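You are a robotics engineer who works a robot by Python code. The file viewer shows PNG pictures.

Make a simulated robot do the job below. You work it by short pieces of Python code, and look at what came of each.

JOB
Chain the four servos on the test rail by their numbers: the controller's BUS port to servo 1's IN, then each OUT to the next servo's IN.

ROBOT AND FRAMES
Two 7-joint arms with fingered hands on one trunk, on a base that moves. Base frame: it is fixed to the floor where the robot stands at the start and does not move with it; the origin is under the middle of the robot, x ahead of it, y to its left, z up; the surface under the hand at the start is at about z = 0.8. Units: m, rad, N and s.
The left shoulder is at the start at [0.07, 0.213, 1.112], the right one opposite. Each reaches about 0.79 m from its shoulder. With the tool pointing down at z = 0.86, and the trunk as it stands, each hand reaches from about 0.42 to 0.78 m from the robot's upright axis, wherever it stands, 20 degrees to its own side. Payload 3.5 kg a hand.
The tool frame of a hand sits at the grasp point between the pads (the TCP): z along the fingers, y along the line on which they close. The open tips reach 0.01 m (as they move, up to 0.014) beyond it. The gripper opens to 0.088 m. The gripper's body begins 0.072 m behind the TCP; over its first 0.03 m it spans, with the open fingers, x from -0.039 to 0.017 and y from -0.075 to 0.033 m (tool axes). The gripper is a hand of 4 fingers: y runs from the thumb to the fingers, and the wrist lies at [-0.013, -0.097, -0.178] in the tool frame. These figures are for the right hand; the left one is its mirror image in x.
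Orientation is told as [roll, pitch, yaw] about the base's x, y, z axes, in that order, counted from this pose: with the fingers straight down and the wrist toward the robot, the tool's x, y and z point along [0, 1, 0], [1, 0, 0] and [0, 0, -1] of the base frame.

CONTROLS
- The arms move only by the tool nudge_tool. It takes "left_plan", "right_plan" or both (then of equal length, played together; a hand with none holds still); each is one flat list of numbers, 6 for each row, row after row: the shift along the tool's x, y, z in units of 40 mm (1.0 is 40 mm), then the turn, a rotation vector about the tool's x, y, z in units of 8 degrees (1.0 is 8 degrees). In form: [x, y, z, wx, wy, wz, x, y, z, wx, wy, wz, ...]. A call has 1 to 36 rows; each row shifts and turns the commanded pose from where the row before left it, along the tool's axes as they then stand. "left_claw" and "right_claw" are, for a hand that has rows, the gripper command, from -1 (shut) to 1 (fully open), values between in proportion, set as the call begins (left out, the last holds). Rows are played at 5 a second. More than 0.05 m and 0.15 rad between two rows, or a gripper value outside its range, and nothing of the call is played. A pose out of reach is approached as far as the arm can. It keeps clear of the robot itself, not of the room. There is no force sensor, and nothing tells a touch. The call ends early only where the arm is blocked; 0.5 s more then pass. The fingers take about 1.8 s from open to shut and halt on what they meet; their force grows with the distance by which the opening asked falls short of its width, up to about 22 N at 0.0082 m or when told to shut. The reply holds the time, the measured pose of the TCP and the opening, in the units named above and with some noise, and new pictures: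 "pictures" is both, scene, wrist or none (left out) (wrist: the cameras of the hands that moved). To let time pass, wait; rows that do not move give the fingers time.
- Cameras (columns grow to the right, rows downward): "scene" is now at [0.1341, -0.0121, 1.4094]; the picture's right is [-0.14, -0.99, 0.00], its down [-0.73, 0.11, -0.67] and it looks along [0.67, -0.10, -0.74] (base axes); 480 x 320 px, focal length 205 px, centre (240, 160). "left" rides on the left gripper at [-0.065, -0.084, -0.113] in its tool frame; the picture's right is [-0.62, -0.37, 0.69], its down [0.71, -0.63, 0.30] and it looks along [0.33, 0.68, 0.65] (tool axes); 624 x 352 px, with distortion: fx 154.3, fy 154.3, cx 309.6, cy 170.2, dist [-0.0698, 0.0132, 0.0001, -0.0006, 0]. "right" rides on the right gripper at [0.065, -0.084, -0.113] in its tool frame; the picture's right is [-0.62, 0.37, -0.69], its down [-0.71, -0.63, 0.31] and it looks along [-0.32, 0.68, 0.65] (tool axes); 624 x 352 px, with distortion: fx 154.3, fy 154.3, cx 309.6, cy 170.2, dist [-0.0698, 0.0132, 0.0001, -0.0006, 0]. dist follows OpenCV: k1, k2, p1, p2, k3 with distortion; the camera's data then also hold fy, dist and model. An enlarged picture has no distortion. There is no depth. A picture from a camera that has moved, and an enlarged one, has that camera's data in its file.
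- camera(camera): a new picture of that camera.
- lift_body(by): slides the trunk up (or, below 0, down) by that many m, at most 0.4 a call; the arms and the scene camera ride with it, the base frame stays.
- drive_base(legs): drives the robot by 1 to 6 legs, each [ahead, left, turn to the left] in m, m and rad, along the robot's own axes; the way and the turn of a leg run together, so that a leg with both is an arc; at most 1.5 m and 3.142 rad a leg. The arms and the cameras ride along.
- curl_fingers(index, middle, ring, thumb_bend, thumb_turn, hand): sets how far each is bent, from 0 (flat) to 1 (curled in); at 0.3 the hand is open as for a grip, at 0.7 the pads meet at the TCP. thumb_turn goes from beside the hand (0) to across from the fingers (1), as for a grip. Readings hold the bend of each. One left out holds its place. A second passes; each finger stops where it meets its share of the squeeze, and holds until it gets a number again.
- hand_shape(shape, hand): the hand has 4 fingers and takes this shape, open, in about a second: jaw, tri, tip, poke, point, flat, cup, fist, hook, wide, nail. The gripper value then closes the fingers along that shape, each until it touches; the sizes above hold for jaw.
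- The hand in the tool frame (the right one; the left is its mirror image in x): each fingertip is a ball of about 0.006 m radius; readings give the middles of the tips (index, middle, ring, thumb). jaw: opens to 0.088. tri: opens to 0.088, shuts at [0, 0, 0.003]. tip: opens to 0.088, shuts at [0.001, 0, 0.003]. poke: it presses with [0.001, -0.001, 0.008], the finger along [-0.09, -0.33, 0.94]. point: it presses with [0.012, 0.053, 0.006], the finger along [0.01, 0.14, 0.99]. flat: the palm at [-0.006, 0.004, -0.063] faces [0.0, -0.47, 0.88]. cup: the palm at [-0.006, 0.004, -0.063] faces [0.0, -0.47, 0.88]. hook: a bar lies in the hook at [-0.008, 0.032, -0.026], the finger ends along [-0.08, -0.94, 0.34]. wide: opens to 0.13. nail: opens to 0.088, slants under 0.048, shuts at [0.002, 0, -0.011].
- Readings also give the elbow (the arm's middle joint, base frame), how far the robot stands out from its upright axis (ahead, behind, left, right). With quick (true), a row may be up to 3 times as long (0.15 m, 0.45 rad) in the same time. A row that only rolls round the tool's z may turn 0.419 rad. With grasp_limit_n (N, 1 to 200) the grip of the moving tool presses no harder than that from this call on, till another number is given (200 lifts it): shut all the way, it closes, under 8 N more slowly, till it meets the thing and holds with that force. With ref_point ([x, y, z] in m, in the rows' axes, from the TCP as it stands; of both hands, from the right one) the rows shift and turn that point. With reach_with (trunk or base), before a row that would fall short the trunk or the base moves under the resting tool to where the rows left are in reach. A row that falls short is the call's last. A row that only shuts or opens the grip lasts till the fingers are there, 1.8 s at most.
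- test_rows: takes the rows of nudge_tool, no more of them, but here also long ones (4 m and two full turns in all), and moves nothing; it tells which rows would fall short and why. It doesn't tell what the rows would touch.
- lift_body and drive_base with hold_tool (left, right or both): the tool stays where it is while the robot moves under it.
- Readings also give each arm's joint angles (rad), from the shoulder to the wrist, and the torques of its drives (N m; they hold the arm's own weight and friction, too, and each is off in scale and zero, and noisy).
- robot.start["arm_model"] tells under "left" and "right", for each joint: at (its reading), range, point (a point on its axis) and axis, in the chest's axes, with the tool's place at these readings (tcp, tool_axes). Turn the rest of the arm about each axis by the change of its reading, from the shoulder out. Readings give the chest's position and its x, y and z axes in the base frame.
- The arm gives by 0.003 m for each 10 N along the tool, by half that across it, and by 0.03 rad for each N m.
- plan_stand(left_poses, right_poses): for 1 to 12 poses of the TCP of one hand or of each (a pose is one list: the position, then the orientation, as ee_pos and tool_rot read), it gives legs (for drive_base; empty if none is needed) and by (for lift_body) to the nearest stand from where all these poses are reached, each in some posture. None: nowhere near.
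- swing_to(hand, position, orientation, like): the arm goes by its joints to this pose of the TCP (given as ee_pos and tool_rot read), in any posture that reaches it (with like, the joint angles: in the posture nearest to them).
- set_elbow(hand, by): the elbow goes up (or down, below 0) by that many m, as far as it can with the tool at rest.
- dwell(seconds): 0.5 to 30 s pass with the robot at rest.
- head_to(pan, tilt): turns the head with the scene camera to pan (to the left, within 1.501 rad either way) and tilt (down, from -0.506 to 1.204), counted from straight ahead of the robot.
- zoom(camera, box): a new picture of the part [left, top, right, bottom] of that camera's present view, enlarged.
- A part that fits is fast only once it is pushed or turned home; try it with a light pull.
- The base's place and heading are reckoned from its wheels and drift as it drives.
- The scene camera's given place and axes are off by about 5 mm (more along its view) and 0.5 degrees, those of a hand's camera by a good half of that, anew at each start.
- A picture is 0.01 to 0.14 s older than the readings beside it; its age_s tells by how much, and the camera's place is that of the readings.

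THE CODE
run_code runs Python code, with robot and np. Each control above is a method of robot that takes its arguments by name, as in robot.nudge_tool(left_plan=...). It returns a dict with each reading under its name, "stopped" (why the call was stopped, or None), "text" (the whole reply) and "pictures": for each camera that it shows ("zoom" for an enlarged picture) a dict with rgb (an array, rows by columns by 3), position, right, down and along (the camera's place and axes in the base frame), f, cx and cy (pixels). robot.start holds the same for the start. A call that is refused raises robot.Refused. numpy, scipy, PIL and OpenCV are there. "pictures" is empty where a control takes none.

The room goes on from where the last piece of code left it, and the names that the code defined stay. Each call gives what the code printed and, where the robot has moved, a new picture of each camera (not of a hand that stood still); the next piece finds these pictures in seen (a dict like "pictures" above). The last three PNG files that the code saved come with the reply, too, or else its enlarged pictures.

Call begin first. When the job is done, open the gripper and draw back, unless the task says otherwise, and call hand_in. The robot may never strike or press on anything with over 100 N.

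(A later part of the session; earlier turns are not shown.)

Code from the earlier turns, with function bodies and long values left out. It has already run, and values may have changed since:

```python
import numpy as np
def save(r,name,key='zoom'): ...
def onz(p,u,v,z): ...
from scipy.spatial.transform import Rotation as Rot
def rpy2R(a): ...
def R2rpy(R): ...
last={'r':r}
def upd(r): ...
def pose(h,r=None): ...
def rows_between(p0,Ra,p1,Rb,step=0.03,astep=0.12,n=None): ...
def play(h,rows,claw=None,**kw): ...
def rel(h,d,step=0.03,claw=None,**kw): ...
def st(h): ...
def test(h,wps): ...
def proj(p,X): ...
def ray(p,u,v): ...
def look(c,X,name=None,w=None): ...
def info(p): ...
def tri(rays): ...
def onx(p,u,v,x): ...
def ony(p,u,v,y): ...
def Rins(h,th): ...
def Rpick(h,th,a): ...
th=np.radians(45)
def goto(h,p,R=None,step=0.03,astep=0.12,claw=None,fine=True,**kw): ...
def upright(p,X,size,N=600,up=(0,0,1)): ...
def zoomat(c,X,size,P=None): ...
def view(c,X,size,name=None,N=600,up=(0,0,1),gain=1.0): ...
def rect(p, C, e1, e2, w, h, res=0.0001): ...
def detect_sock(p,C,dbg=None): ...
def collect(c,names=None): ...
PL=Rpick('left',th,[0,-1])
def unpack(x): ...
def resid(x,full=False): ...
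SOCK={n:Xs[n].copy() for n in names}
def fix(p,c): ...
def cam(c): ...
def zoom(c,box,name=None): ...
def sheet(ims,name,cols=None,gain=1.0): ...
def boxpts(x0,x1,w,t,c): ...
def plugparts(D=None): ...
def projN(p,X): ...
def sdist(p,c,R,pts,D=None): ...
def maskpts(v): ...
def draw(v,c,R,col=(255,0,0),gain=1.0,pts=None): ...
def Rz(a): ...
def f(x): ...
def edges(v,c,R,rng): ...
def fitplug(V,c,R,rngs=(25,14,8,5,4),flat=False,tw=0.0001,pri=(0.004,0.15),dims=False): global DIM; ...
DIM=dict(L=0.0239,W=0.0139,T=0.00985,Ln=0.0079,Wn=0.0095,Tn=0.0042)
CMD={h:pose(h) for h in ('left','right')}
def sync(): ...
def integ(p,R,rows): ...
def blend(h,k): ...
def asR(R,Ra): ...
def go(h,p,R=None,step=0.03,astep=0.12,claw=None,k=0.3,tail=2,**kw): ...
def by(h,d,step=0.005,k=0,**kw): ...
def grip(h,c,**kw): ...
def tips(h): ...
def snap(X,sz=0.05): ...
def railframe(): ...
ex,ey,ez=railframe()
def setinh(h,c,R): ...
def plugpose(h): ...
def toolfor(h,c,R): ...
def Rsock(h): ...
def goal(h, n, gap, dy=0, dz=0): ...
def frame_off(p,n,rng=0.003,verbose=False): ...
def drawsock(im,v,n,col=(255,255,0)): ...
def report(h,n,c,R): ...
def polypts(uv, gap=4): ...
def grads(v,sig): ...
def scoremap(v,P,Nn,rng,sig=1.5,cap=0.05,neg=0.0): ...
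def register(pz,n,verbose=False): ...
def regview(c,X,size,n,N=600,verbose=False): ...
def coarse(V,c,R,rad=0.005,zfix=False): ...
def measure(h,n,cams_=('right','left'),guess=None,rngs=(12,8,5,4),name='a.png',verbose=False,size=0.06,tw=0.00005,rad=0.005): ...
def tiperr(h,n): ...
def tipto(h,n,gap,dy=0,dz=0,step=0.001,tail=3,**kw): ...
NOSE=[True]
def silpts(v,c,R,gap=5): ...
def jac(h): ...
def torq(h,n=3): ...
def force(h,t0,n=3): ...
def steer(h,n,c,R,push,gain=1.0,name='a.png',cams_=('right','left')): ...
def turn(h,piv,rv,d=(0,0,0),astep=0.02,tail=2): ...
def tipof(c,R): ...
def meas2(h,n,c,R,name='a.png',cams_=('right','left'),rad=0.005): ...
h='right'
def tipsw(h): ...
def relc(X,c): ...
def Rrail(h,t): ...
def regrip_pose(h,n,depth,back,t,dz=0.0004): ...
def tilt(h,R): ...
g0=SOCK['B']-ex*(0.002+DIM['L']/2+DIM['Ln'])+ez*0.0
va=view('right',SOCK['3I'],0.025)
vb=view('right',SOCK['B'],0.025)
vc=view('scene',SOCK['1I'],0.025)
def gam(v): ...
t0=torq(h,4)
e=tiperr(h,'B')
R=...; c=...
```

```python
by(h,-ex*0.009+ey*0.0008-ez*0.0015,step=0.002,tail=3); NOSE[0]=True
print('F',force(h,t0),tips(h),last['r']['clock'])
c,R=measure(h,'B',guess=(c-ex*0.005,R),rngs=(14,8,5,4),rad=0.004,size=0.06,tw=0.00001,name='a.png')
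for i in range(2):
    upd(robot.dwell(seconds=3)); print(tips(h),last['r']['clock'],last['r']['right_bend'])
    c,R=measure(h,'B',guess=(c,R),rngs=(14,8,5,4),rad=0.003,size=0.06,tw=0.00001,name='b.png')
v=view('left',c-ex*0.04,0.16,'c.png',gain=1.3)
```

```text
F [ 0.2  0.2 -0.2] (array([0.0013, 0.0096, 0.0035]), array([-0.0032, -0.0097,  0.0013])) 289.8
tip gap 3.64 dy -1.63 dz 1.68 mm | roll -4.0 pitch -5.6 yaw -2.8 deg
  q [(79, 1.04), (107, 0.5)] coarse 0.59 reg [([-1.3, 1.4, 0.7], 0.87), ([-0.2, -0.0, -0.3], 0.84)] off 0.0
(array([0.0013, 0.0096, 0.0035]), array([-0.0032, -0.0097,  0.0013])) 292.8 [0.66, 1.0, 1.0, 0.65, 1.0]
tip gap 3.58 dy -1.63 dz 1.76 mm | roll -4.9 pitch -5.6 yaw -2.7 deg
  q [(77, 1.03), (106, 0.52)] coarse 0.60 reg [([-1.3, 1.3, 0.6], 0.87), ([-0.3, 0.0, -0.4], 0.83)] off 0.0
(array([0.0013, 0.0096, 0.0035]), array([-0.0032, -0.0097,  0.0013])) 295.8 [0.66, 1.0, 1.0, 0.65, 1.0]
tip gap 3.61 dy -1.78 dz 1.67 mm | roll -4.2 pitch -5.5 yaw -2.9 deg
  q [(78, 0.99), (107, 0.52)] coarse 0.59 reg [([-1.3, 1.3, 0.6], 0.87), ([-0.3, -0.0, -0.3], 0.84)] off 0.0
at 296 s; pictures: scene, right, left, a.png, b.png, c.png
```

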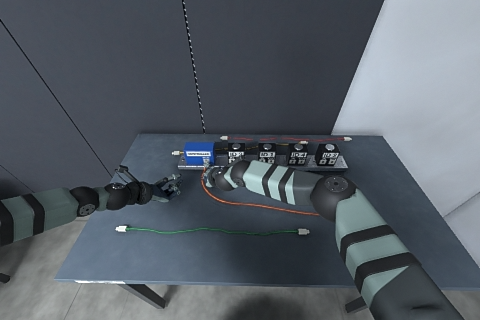

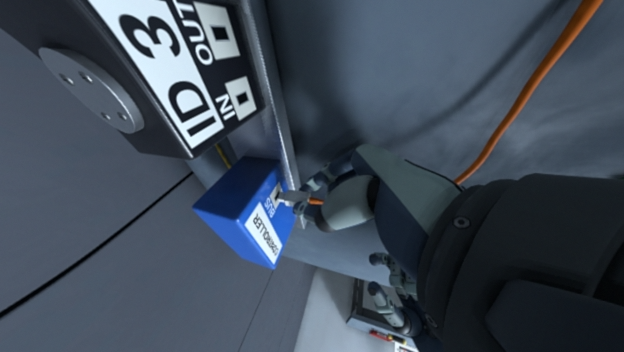

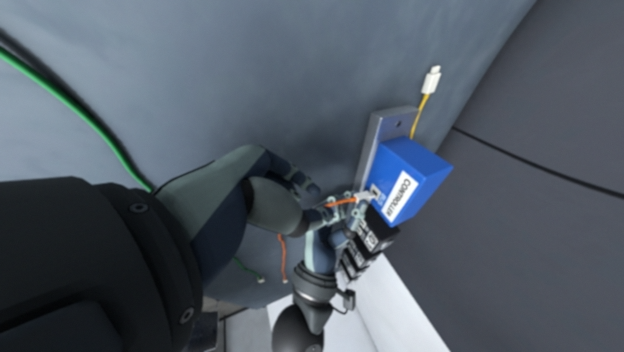

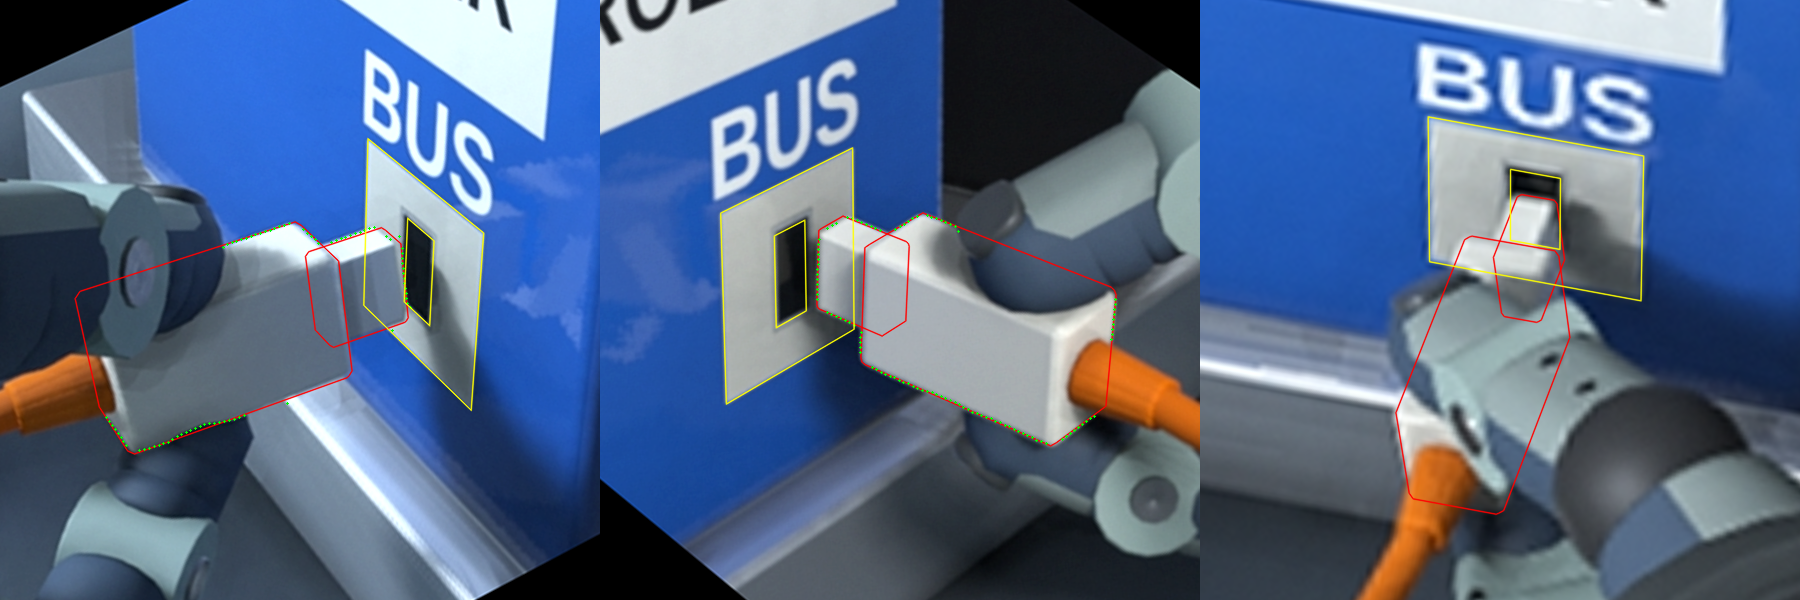

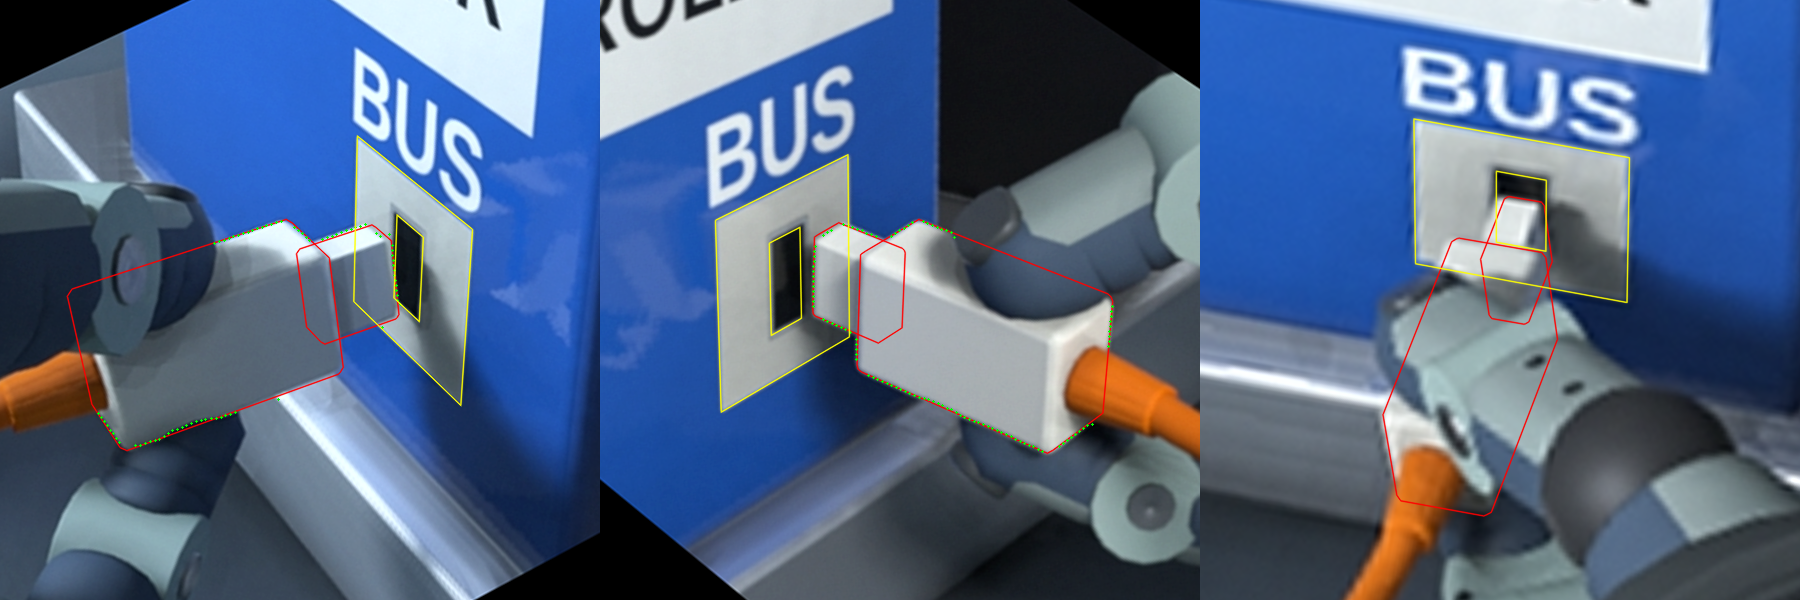

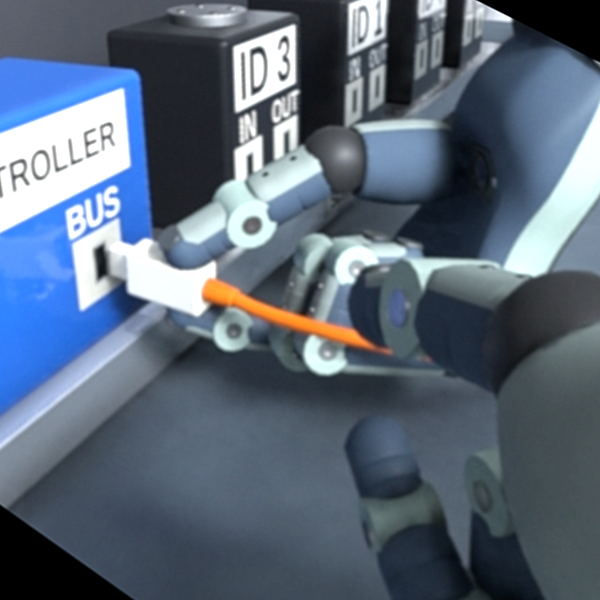

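```python
DZ=0.0005
def tipe(c,R,n): 
    t=tipof(c,R)-SOCK[n]; return np.array([t@ex,t@ey,t@ez])
def fitok(): return all(q[0]>=30 and q[1] is not None and q[1]<1.6 for q in fitplug.q) and np.abs(fitplug.off).max()<0.0006 and all(v['sc']>0.5 for v in measure.V)
def approach(h,n,c,R,gaps=(0.004,0.0015,0.0005),cams_=('right','left'),name='a.png'):
    NOSE[0]=True
    for gp in gaps:
        for it in range(3):
            setinh(h,c,R)
            if gp>0.002 and tilt(h,R)>1.2: go(h,*goal(h,n,gp,dz=DZ),step=0.003,astep=0.03,k=0,tail=3)
            else: tipto(h,n,gp,dz=DZ,step=0.002)
            c,R=measure(h,n,cams_=cams_,rngs=(10,6,4,4),rad=0.003,size=0.06,tw=0.00001,name=name)
            if not fitok(): print('fit doubtful'); return c,R,False
            e=tipe(c,R,n); tol=0.0008 if gp>0.002 else 0.0004
            if abs(e[1])<tol and abs(e[2]-DZ)<tol and (gp<0.002 or tilt(h,R)<2): break
    return c,R,True
c,R,ok=approach(h,'B',c,R)
if ok:
    setinh(h,c,R); t0=torq(h,3); NOSE[0]=False
    tipto(h,'B',-0.003,dz=DZ,step=0.002); print('F',force(h,t0))
    c,R=measure(h,'B',guess=(c+ex*0.002,R),rngs=(12,8,5,4),rad=0.003,size=0.06,tw=0.00001,name='b.png')
```

```text
tip gap 4.68 dy 1.28 dz 1.75 mm | roll -0.4 pitch -0.1 yaw 0.6 deg
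  q [(74, 1.13), (112, 0.53)] coarse 0.53 reg [([-1.5, 0.7, -0.1], 0.93), ([-0.2, 0.0, -0.4], 0.86)] off 0.0
tip gap 4.59 dy 0.31 dz -0.39 mm | roll -1.1 pitch -0.1 yaw 0.6 deg
  q [(76, 1.0), (111, 0.52)] coarse 0.53 reg [([-0.2, 0.2, 0.1], 0.9), ([-0.3, -0.0, -0.3], 0.87)] off 0.0
tip gap 2.97 dy 0.19 dz 0.66 mm | roll 1.0 pitch -0.1 yaw -0.2 deg
  q [(83, 1.53), (112, 0.55)] coarse 0.56 reg [([0.1, -0.1, -0.0], 0.86), ([-0.2, 0.0, -0.3], 0.85)] off 0.0
tip gap 0.90 dy -0.12 dz 0.62 mm | roll 0.5 pitch -0.2 yaw 0.3 deg
  q [(80, 1.02), (112, 0.49)] coarse 0.60 reg [([0.3, 0.2, 0.5], 0.86), ([-0.3, -0.0, -0.3], 0.82)] off 0.01
tip gap 1.57 dy -0.45 dz 0.48 mm | roll 0.7 pitch -0.1 yaw -0.2 deg
  q [(85, 1.01), (110, 0.51)] coarse 0.59 reg [([-1.6, 0.2, -0.9], 0.87), ([-0.3, -0.0, -0.3], 0.84)] off 0.01
tip gap 0.50 dy 0.00 dz 0.64 mm | roll 0.3 pitch -0.3 yaw 0.4 deg
  q [(82, 0.59), (111, 0.52)] coarse 0.60 reg [([-0.9, 0.7, 0.4], 0.85), ([-0.2, 0.0, -0.4], 0.82)] off 0.01
F [ 4.6  1.2 -0.1]
tip gap -1.32 dy -0.10 dz 0.58 mm | roll -0.7 pitch -0.0 yaw -0.9 deg
  q [(55, 0.52), (77, 0.5)] coarse 0.54 reg [([-0.7, 1.3, 1.4], 0.86), ([-0.2, -0.0, -0.3], 0.76)] off 0.0
at 305 s; pictures: scene, right, a.png, b.png
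```

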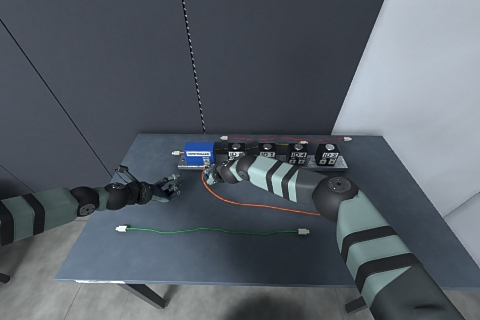

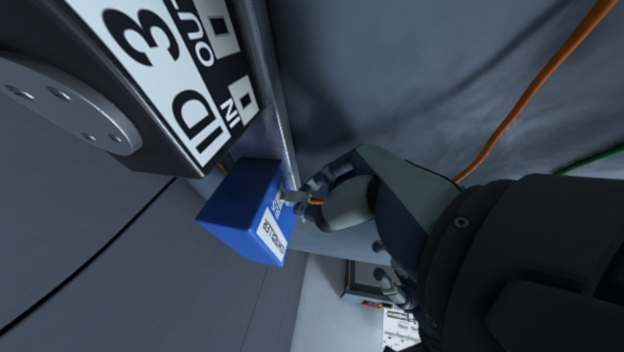

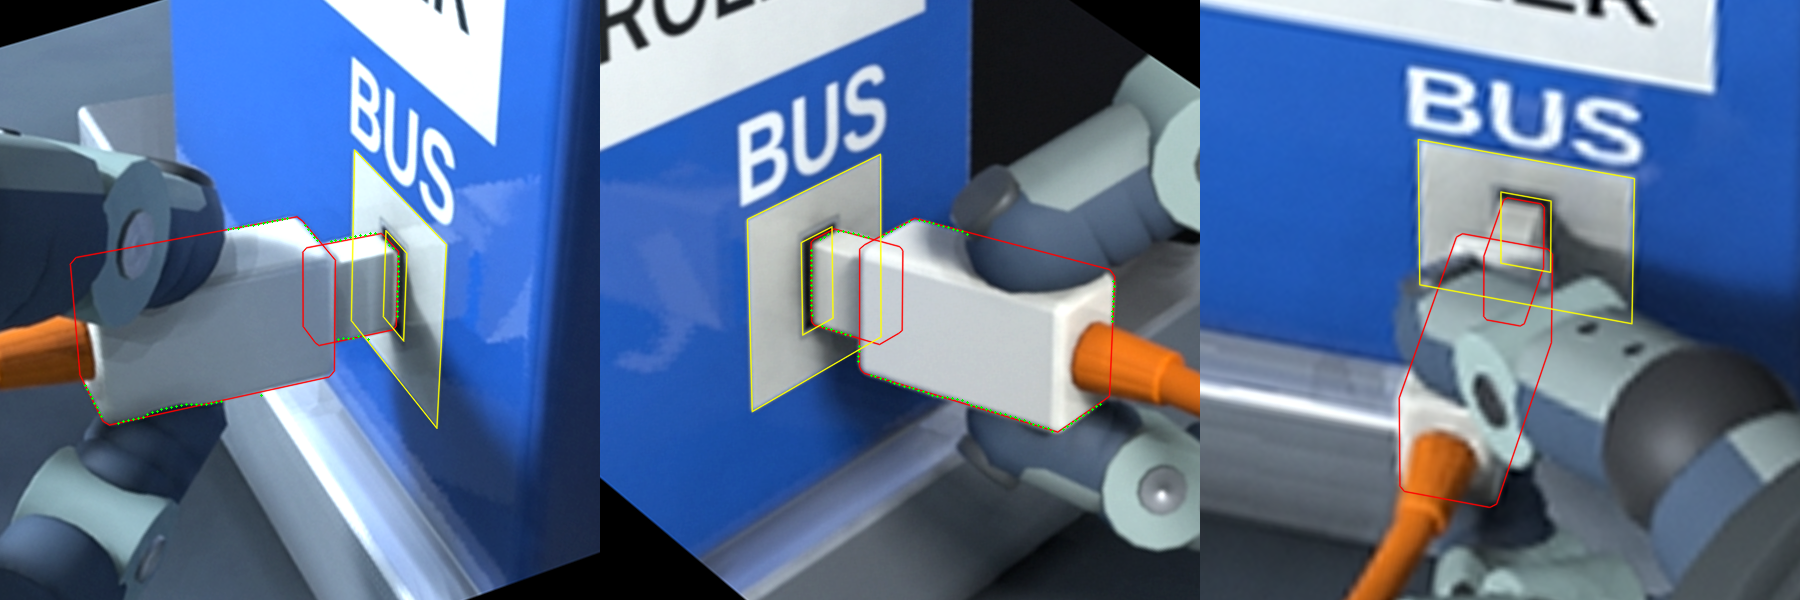

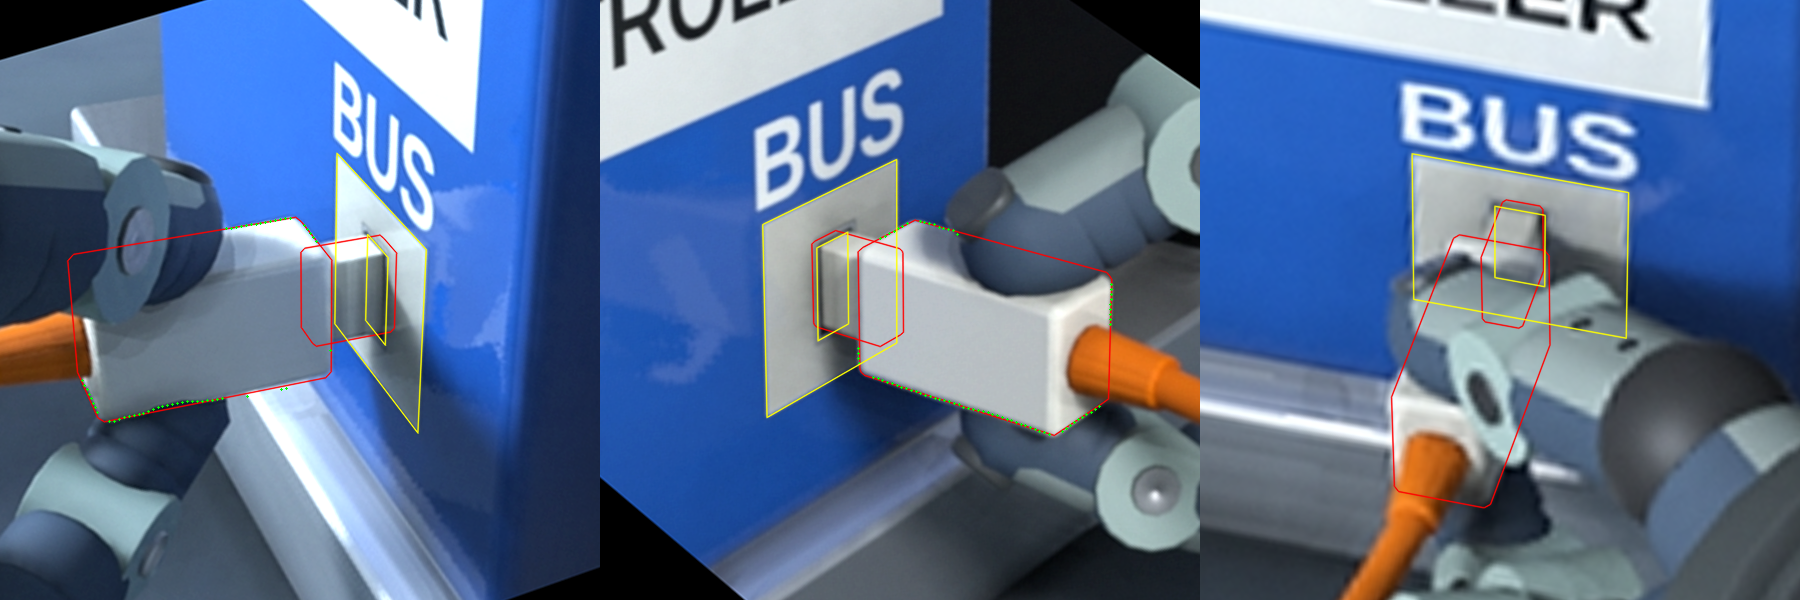

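```python
def pushloop(h,n,c,R,steps=8,fmax=25,dx=0.002,cams_=('right','left'),name='b.png',ff=(0.25,0.28)):
    sg=1 if h=='right' else -1; NOSE[0]=False; prev=tipe(c,R,n)[0]; moving=0
    for i in range(steps):
        d=tipof(c,R)-c; lat=ey*(d@ey)+ez*(d@ez); L=np.linalg.norm(lat)
        if L>0.0012: lat*=0.0012/L
        step=dx if tilt(h,R)<5 else dx*0.25
        by(h,ex*step+(1-moving)*step*(-sg*ff[0]*ey+ff[1]*ez)+0.8*lat,step=0.003,tail=2); F=force(h,t0,2); print('F',F,tips(h)[1],end=' ')
        Rn=Rot.from_rotvec(0.3*Rot.from_matrix(Rsock(h)@R.T).as_rotvec()).as_matrix()@R
        c,R=measure(h,n,cams_=cams_,guess=(c+ex*0.002,Rn),rngs=(14,8,5,4),rad=0.0044,size=0.06,tw=0.00001,name=name,quiet=True)
        dep=tipe(c,R,n)[0]; moving=float(np.clip((dep-prev)/step,0,1)); prev=dep
        if not fitok() or tilt(h,R)>9 or F[0]>fmax or dep>0.0075: break
    return c,R
def measure(h,n,cams_=('right','left'),guess=None,rngs=(12,8,5,4),name='a.png',verbose=False,size=0.06,tw=0.00001,rad=0.005,quiet=False):
    c,R=guess or plugpose(h); X=c+R[:,0]*0.010
    V=[regview(k,X,size,n,verbose=verbose) for k in cams_]
    if rad: c=coarse(V,c,R,rad)
    c,R=fitplug(V,c,R,rngs=rngs,tw=tw); report(h,n,c,R); measure.V=V
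    if not quiet or not fitok(): print('  q',fitplug.q,'coarse %.2f'%coarse.s,'reg',[v['sc'] for v in V],'off',np.abs(fitplug.off*1000).max().round(2))
    sheet([drawsock(im,v,n) for im,v in zip(fitplug.ims,V)],name)
    return c,R
c,R=pushloop(h,'B',c,R)
```

```text
F [ 7.8  2.3 -0.7] [-0.0034 -0.0092  0.0009] tip gap -1.52 dy -0.09 dz 0.49 mm | roll -2.0 pitch -0.7 yaw -1.3 deg
F [8.7 2.2 0. ] [-0.0034 -0.0092  0.0009] tip gap -1.67 dy -0.02 dz 0.57 mm | roll -2.8 pitch -2.2 yaw -2.1 deg
  !! right off by [-5.7  2.4 -1.1] [0.001 0.011 0.   ]
F [9.2 0.9 2.1] [-0.0034 -0.0092  0.0009] tip gap -1.70 dy -0.18 dz 0.55 mm | roll -3.0 pitch -2.5 yaw -0.9 deg
  !! right off by [-7.1  3.2 -2.8] [-0.     0.009  0.002]
F [13.5  2.6  0.9] [-0.0045 -0.0074  0.0019] tip gap -1.74 dy -0.36 dz 0.38 mm | roll -3.7 pitch -2.6 yaw -0.9 deg
  !! right off by [-7.9  2.2 -2.8] [-0.     0.013  0.003]
F [13.7  2.5  1.8] [-0.0052 -0.0071 -0.0001] tip gap -2.92 dy -0.18 dz 0.50 mm | roll -2.1 pitch -0.9 yaw 1.6 deg
  !! right off by [-8.5  2.9 -3.9] [-0.001  0.013  0.008]
F [15.5  2.8  1.8] [-0.0052 -0.0071 -0.0001] tip gap -3.52 dy -0.17 dz 0.51 mm | roll -2.2 pitch -0.8 yaw 0.9 deg
  !! right off by [-6.9  2.7 -3.1] [-0.001  0.015  0.005]
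F [11.6  1.3  3.4] [-0.0052 -0.0071 -0.0001] tip gap -7.47 dy 0.00 dz 0.74 mm | roll -5.8 pitch 0.3 yaw 1.9 deg
  !! right off by [-5.7  2.  -4.3] [-0.002  0.013  0.004]
F [14.3  2.8  2. ] [-0.0052 -0.0071 -0.0001] tip gap -7.60 dy 0.06 dz 0.82 mm | roll -6.8 pitch 0.2 yaw 0.7 deg
at 313 s; pictures: scene, right, left, b.png
```

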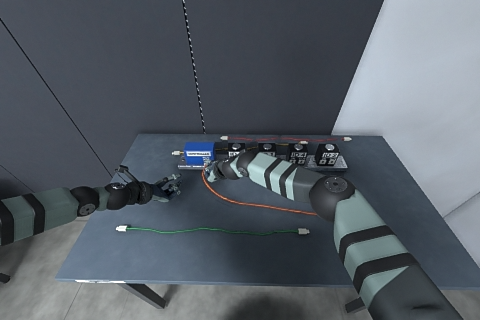

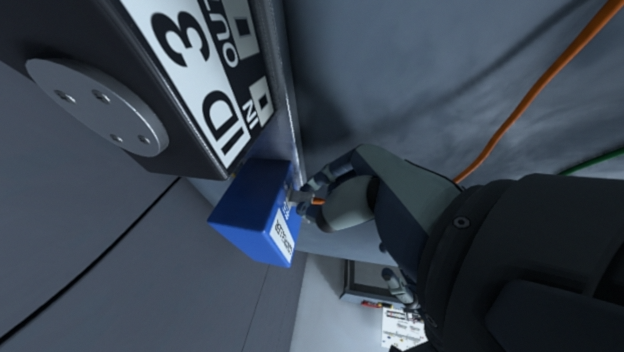

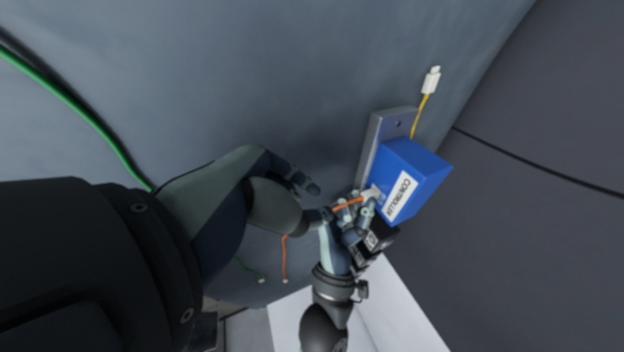

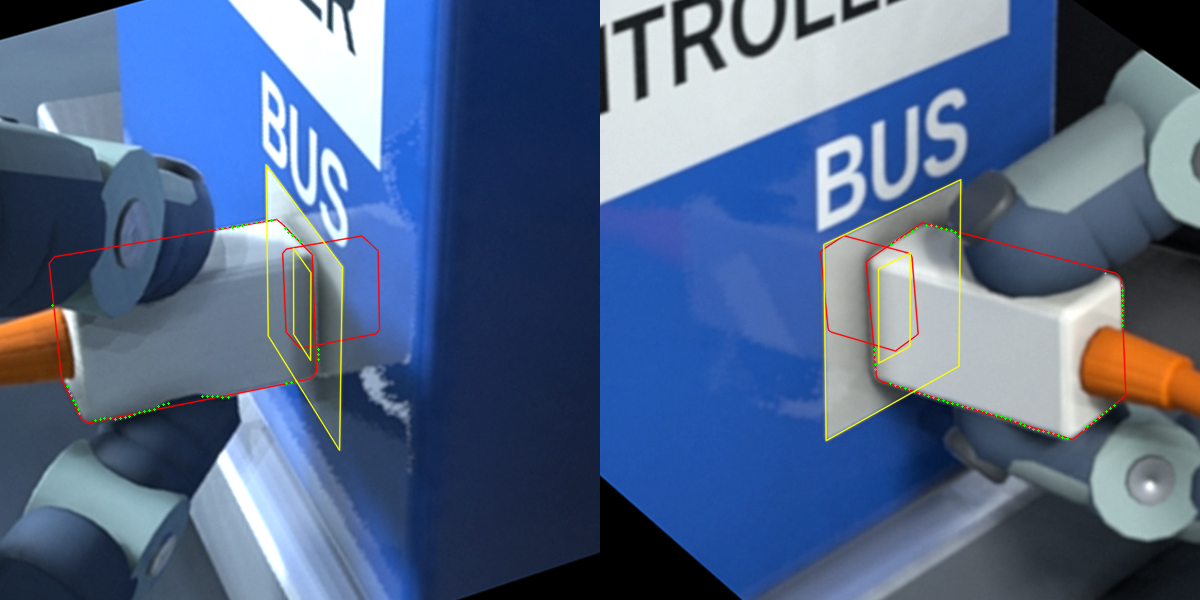

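```python
def blend(h,k):
    p,R=CMD[h]; pm,Rm=pose(h); e=pm-p; ea=Rot.from_matrix(Rm@R.T).as_rotvec()
    if np.linalg.norm(e)>(0.006 if k else 0.014) or np.linalg.norm(ea)>0.04: print('  !!',h,'off by',(e*1000).round(1),ea.round(3))
    CMD[h]=(p+k*e,Rot.from_rotvec(k*ea).as_matrix()@R); return e,ea
turn(h,c,np.radians(4)*ex,d=ex*0.002); print('F',force(h,t0),end=' ')
c,R=measure(h,'B',guess=(c,R),rngs=(12,8,5,4),rad=0.002,name='a.png',quiet=True)
by(h,ex*0.002-ey*0.0004,step=0.002); print('F',force(h,t0),end=' ')
c,R=measure(h,'B',guess=(c,R),rngs=(12,8,5,4),rad=0.002,name='a.png',quiet=True)
def unload(h,frac=1.0,extra=0.0):
    e=pose(h)[0]-CMD[h][0]; by(h,e*frac-ex*extra,step=0.003,tail=3); return e
for i in range(2):
    print('gave',(unload(h)*1000).round(1),'F',force(h,t0),end=' ')
    c,R=measure(h,'B',guess=(c,R),rngs=(12,8,5,4),rad=0.002,name='b.png',quiet=True)
```

```text
F [14.3  2.9  1.1] tip gap -7.65 dy -0.03 dz 0.80 mm | roll -5.5 pitch -0.0 yaw 0.6 deg
F [18.   4.2 -0.5] tip gap -7.66 dy -0.39 dz 0.75 mm | roll -3.9 pitch 0.2 yaw -0.5 deg
gave [-7.8  2.8 -2.7] F [ 5.8  2.1 -0.2] tip gap -7.69 dy -0.05 dz 0.95 mm | roll -6.6 pitch -0.7 yaw -0.5 deg
gave [-3.  -0.1 -0.2] F [2.3 1.3 0. ] tip gap -7.68 dy -0.07 dz 0.76 mm | roll -5.7 pitch 0.1 yaw 0.5 deg
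at 320 s; pictures: scene, right, left, a.png, b.png
```

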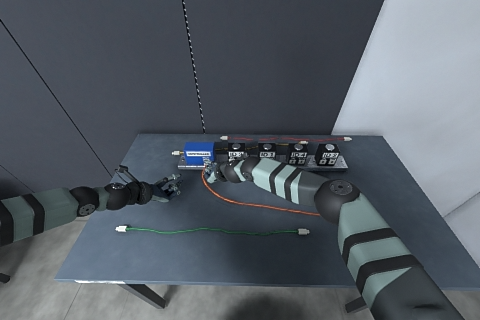

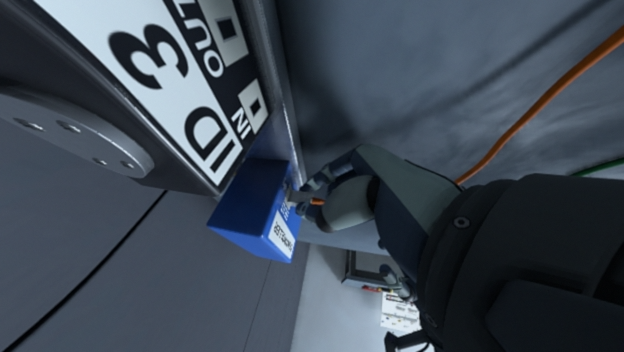

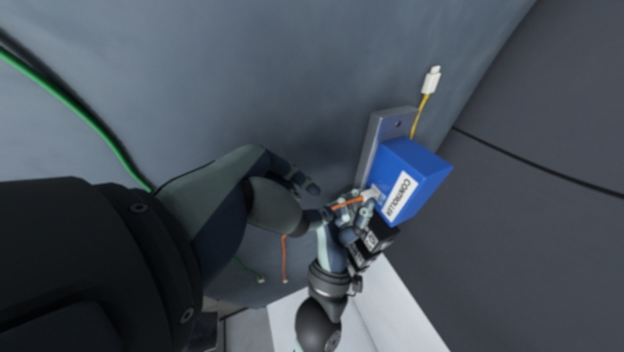

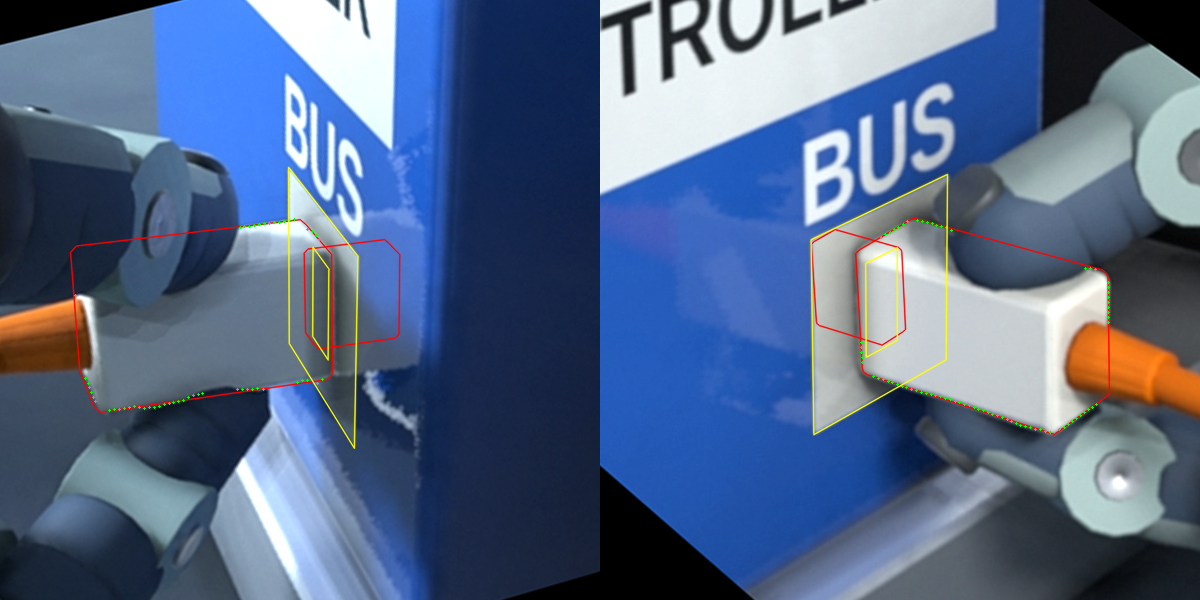

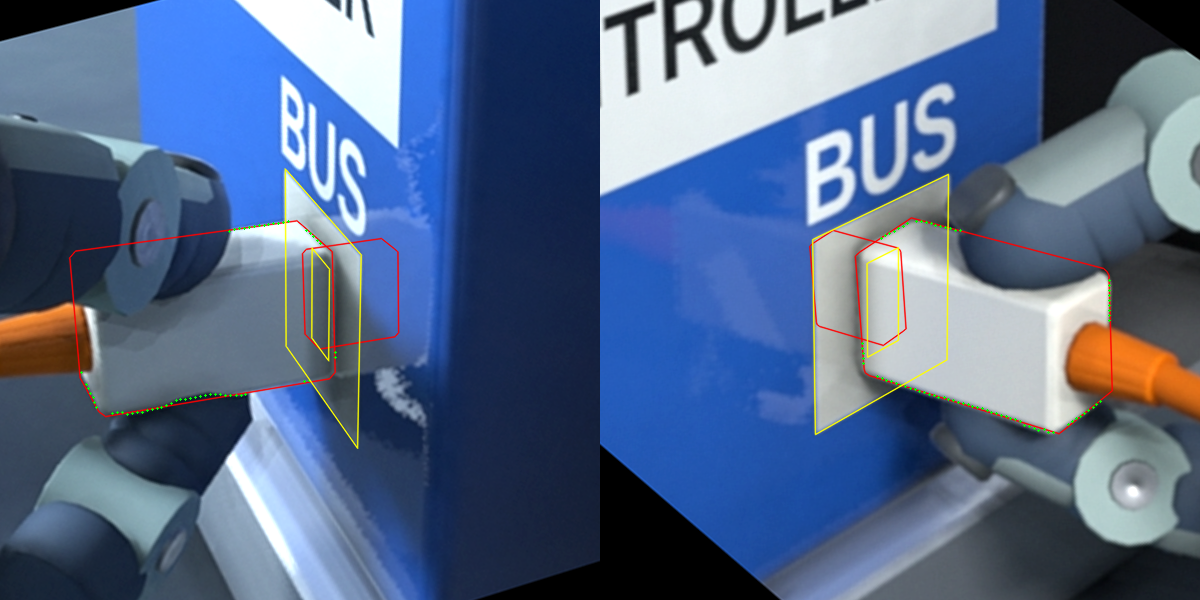

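```python
by(h,-ex*0.0035,step=0.002); print('F',force(h,t0),end=' ')
c,R=measure(h,'B',guess=(c,R),rngs=(12,8,5,4),rad=0.002,name='b.png',quiet=True)
def release(h):
    sg=1 if h=='right' else -1
    unload(h); grip(h,-0.55); play(h,[0.]*6)
    by(h,-sg*ey*0.028-ex*0.014+ez*0.001,step=0.006)
release(h)
c,R=measure(h,'B',cams_=('right','left','scene'),guess=(c,R),rngs=(12,8,5,4),rad=0.002,name='a.png',tw=0.0001)
by(h,-ey*0.02-ex*0.03+ez*0.08,step=0.015,k=0.5)
```

```text
F [-5.  -2.1  2.6] tip gap -7.67 dy 0.00 dz 0.66 mm | roll -2.5 pitch 0.6 yaw 1.0 deg
tip gap -7.05 dy -1.58 dz 1.19 mm | roll -0.0 pitch -0.5 yaw -0.6 deg
  q [(34, 0.4), (104, 0.35), (77, 0.52)] coarse 0.58 reg [0.71, 0.71, 0.76] off 1.57
at 327 s; pictures: scene, right, left, b.png, a.png
```

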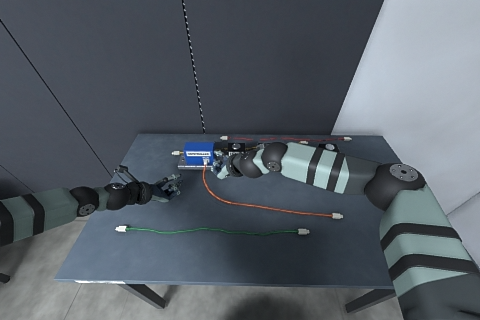

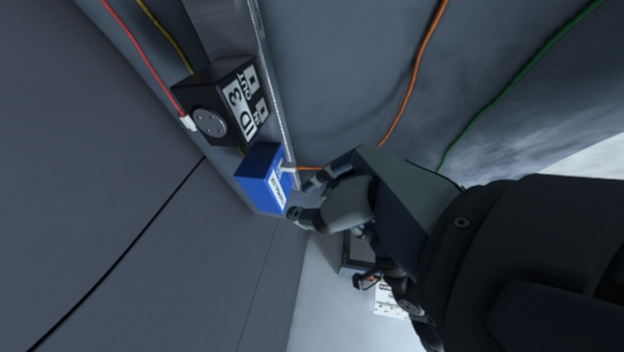

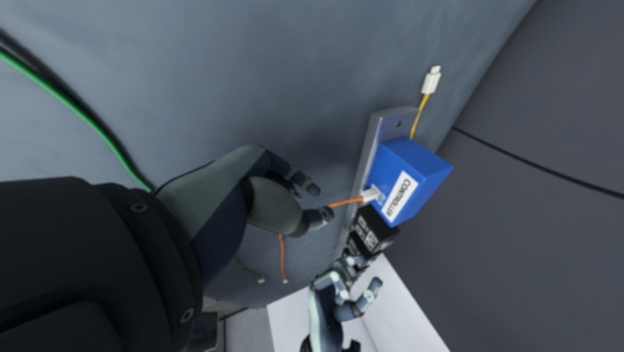

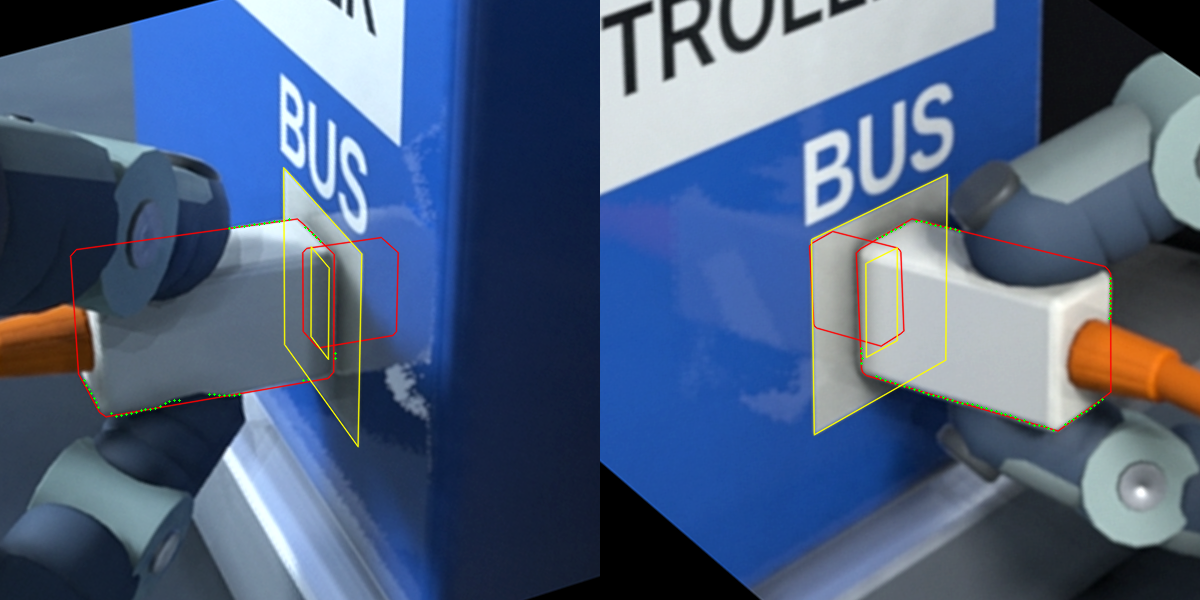

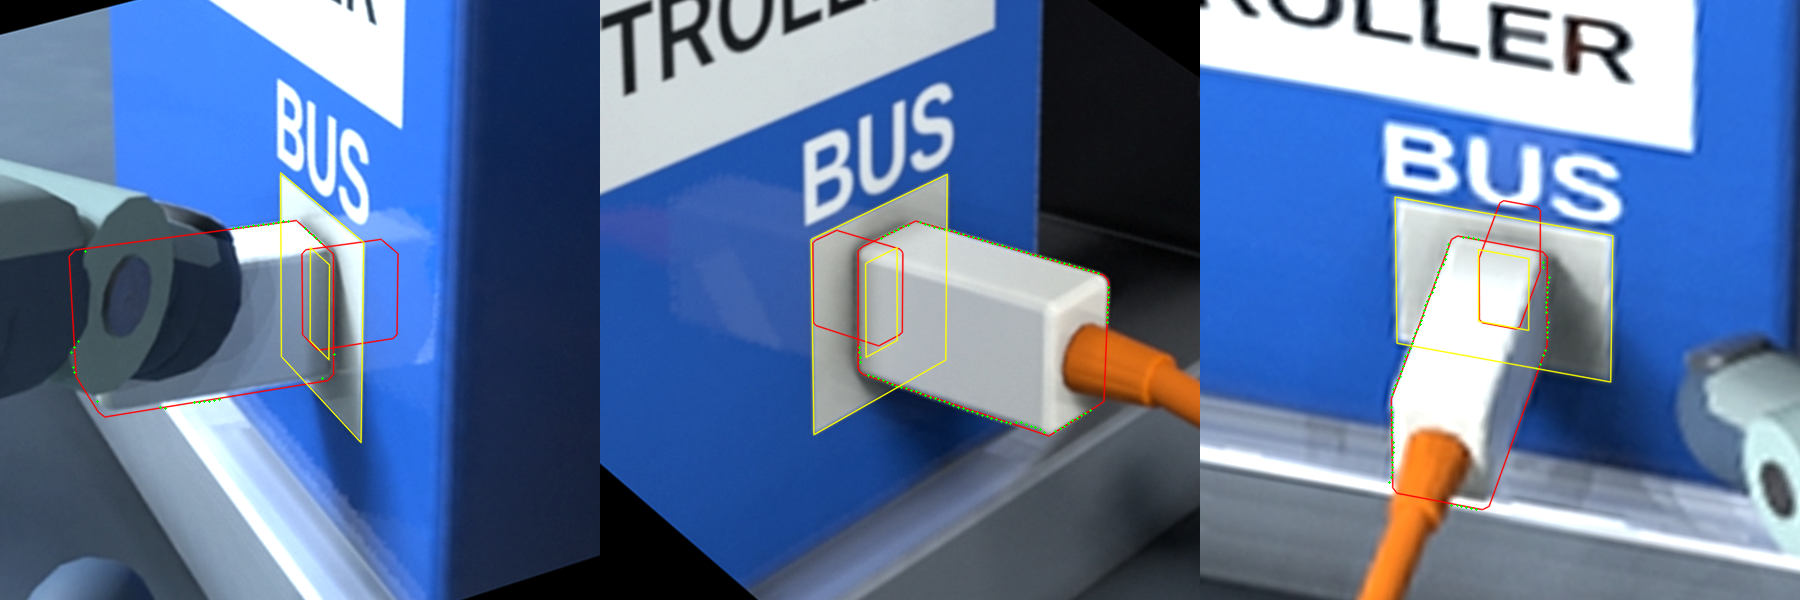

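```python
PR=Rpick('right',th,[0,1])
go('right',[0.76,-0.35,0.98],Rins('right',th)); go('right',[0.70,-0.58,0.95],PR)
go('left',[0.74,0.0,0.96],Rins('left',th)); go('left',[0.70,-0.05,0.96],PL)
def findplug(X,a,cams_=('scene',),name='a.png',search=True):
    NOSE[0]=True; X=np.array([X[0],X[1],0.805]); V=[view(k,X,0.07) for k in cams_]; best=None
    a0=np.arctan2(a[1],a[0])
    for da in (np.radians(np.arange(-30,31,6)) if search else [0]):
        R=Rz(a0+da); c=coarse(V[:1],X,R,0.012 if search else 0.005,zfix=True)
        if best is None or coarse.s>best[0]: best=(coarse.s,c,R)
    c=best[1]; R=best[2]
    if len(V)>1: c=coarse(V,c,R,0.003,zfix=True)
    c,R=fitplug(V,c,R,flat=0.805,tw=0.0005,rngs=(20,12,8,5,4)); sheet(fitplug.ims,name)
    print('plug',c.round(4),'dir %.1f'%np.degrees(np.arctan2(R[1,0],R[0,0])),'score %.2f'%best[0],fitplug.q,(fitplug.off*1000).round(1).tolist())
    return c,R
Ps=cam('scene'); X=onz(Ps,336,215,0.805); print(X)
cP,RP=findplug(X,[0,-1],('scene','right'))
```

```text
[ 0.68617409 -0.46781924  0.805     ]
plug [ 0.6827 -0.4662  0.805 ] dir -94.6 score 0.91 [(120, 0.48), (127, 0.03)] [[0.4, 0.3, -2.2], [-0.4, -0.6, 1.1]]
at 341 s; pictures: scene, right, left, a.png
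```

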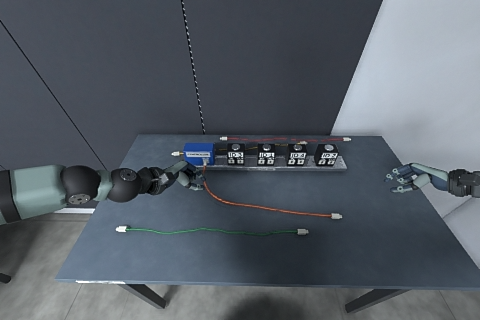

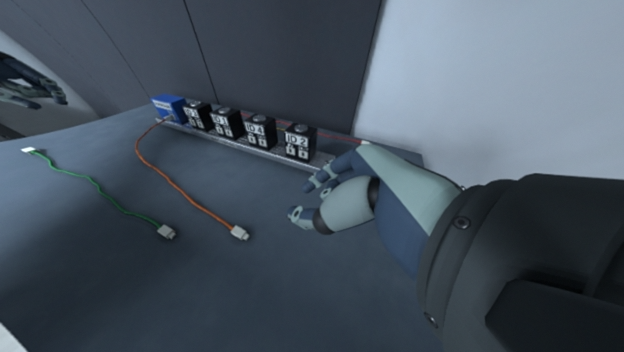

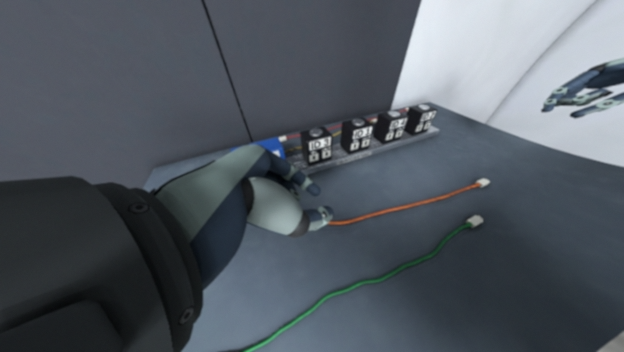

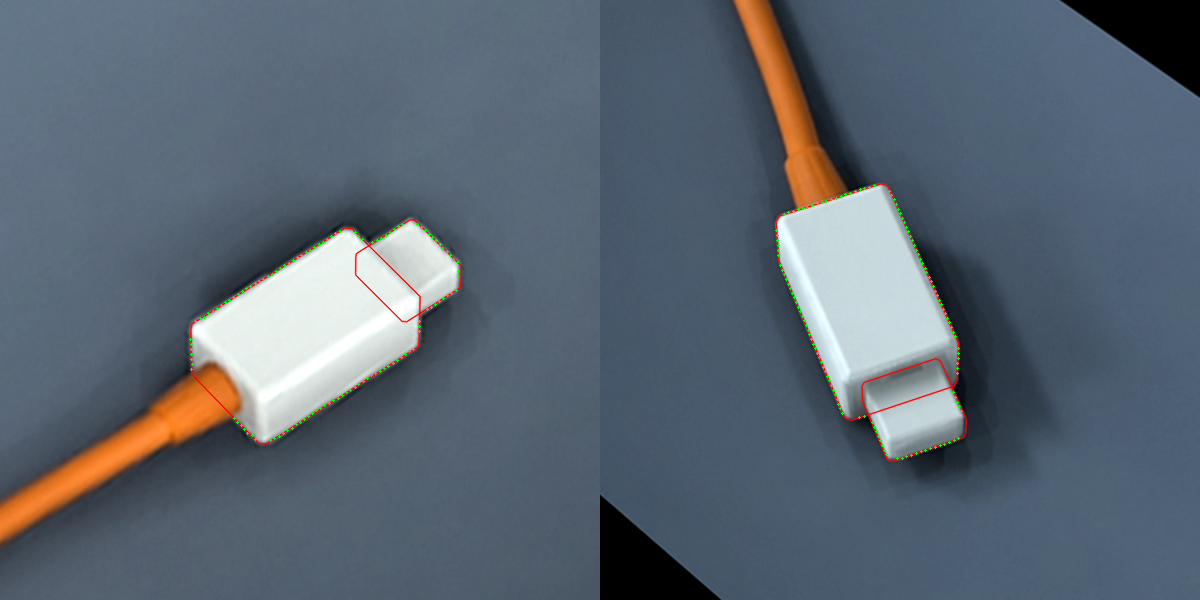

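```python
def other(h): return 'left' if h=='right' else 'right'
def grasp_pose(h,c,R,t=th,back=0.004):
    a=R[:,0].copy(); a[2]=0; a/=np.linalg.norm(a); Rg=Rpick(h,t,a); tg=c-back*a; tg[2]=0.808
    return tg-Rg@np.array([0,-0.0005,0.0027]),Rg
def touchdown(h,p,Rg):
    go(h,p+[0,0,0.008],Rg,step=0.008,k=0.3); go(h,p+[0,0,0.003],Rg,step=0.003,k=0); tq=torq(h,3); log=[]
    for i in range(7):
        by(h,[0,0,-0.001],tail=1); F=force(h,tq,2); log.append((round(CMD[h][0][2],4),float(F[2]),round(pose(h)[0][2],4)))
        if F[2]<-2.2: break
    print('down',log); by(h,[0,0,0.0008],tail=1)
def shots(X,size=0.06,name='a.png',cams_=('scene','right','left'),gain=1.2):
    V=[view(k,X,size,N=500) for k in cams_]; sheet(V,name,gain=gain); return V
h='left'
p_,Rg=grasp_pose(h,cP,RP)
print(test(h,[(p_+[0,0,0.1],Rg),(p_,Rg)]))
go('right',[0.70,-0.58,0.85],PR)
go(h,p_+[0,0,0.1],Rg,claw=-0.42); go(h,p_+[0,0,0.03],Rg,k=0.5); st(h); print(go.e)
c,R=findplug(cP,RP[:,0],('scene','left','right'),search=False)
```

```text
every row is in reach
left fingertips at the last pose, as now bent (base frame): [[0.696, -0.465, 0.812], [0.683, -0.428, 0.837], [0.681, -0.414, 0.831], [0.669, -0.462, 0.812]]
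left [0.6836, -0.4624, 0.8391] [-0.782, -0.002, -0.085] open 0.0273 q [1.567, -0.351, 1.112, 1.19, 0.387, 0.482, 0.066] elb [0.5456, -0.0661, 1.0931]
(array([-7.98868996e-05, -2.01918206e-03, -8.09188309e-04]), array([ 0.00322172, -0.00227333, -0.00493491]))
plug [ 0.6822 -0.465   0.805 ] dir -94.6 score 0.47 [(56, 0.49), (57, 0.05), (119, 0.02)] [[-0.1, 0.1, -0.1], [-0.1, -0.2, 1.0], [0.2, 0.1, -1.0]]
at 348 s; pictures: scene, right, left, a.png
```

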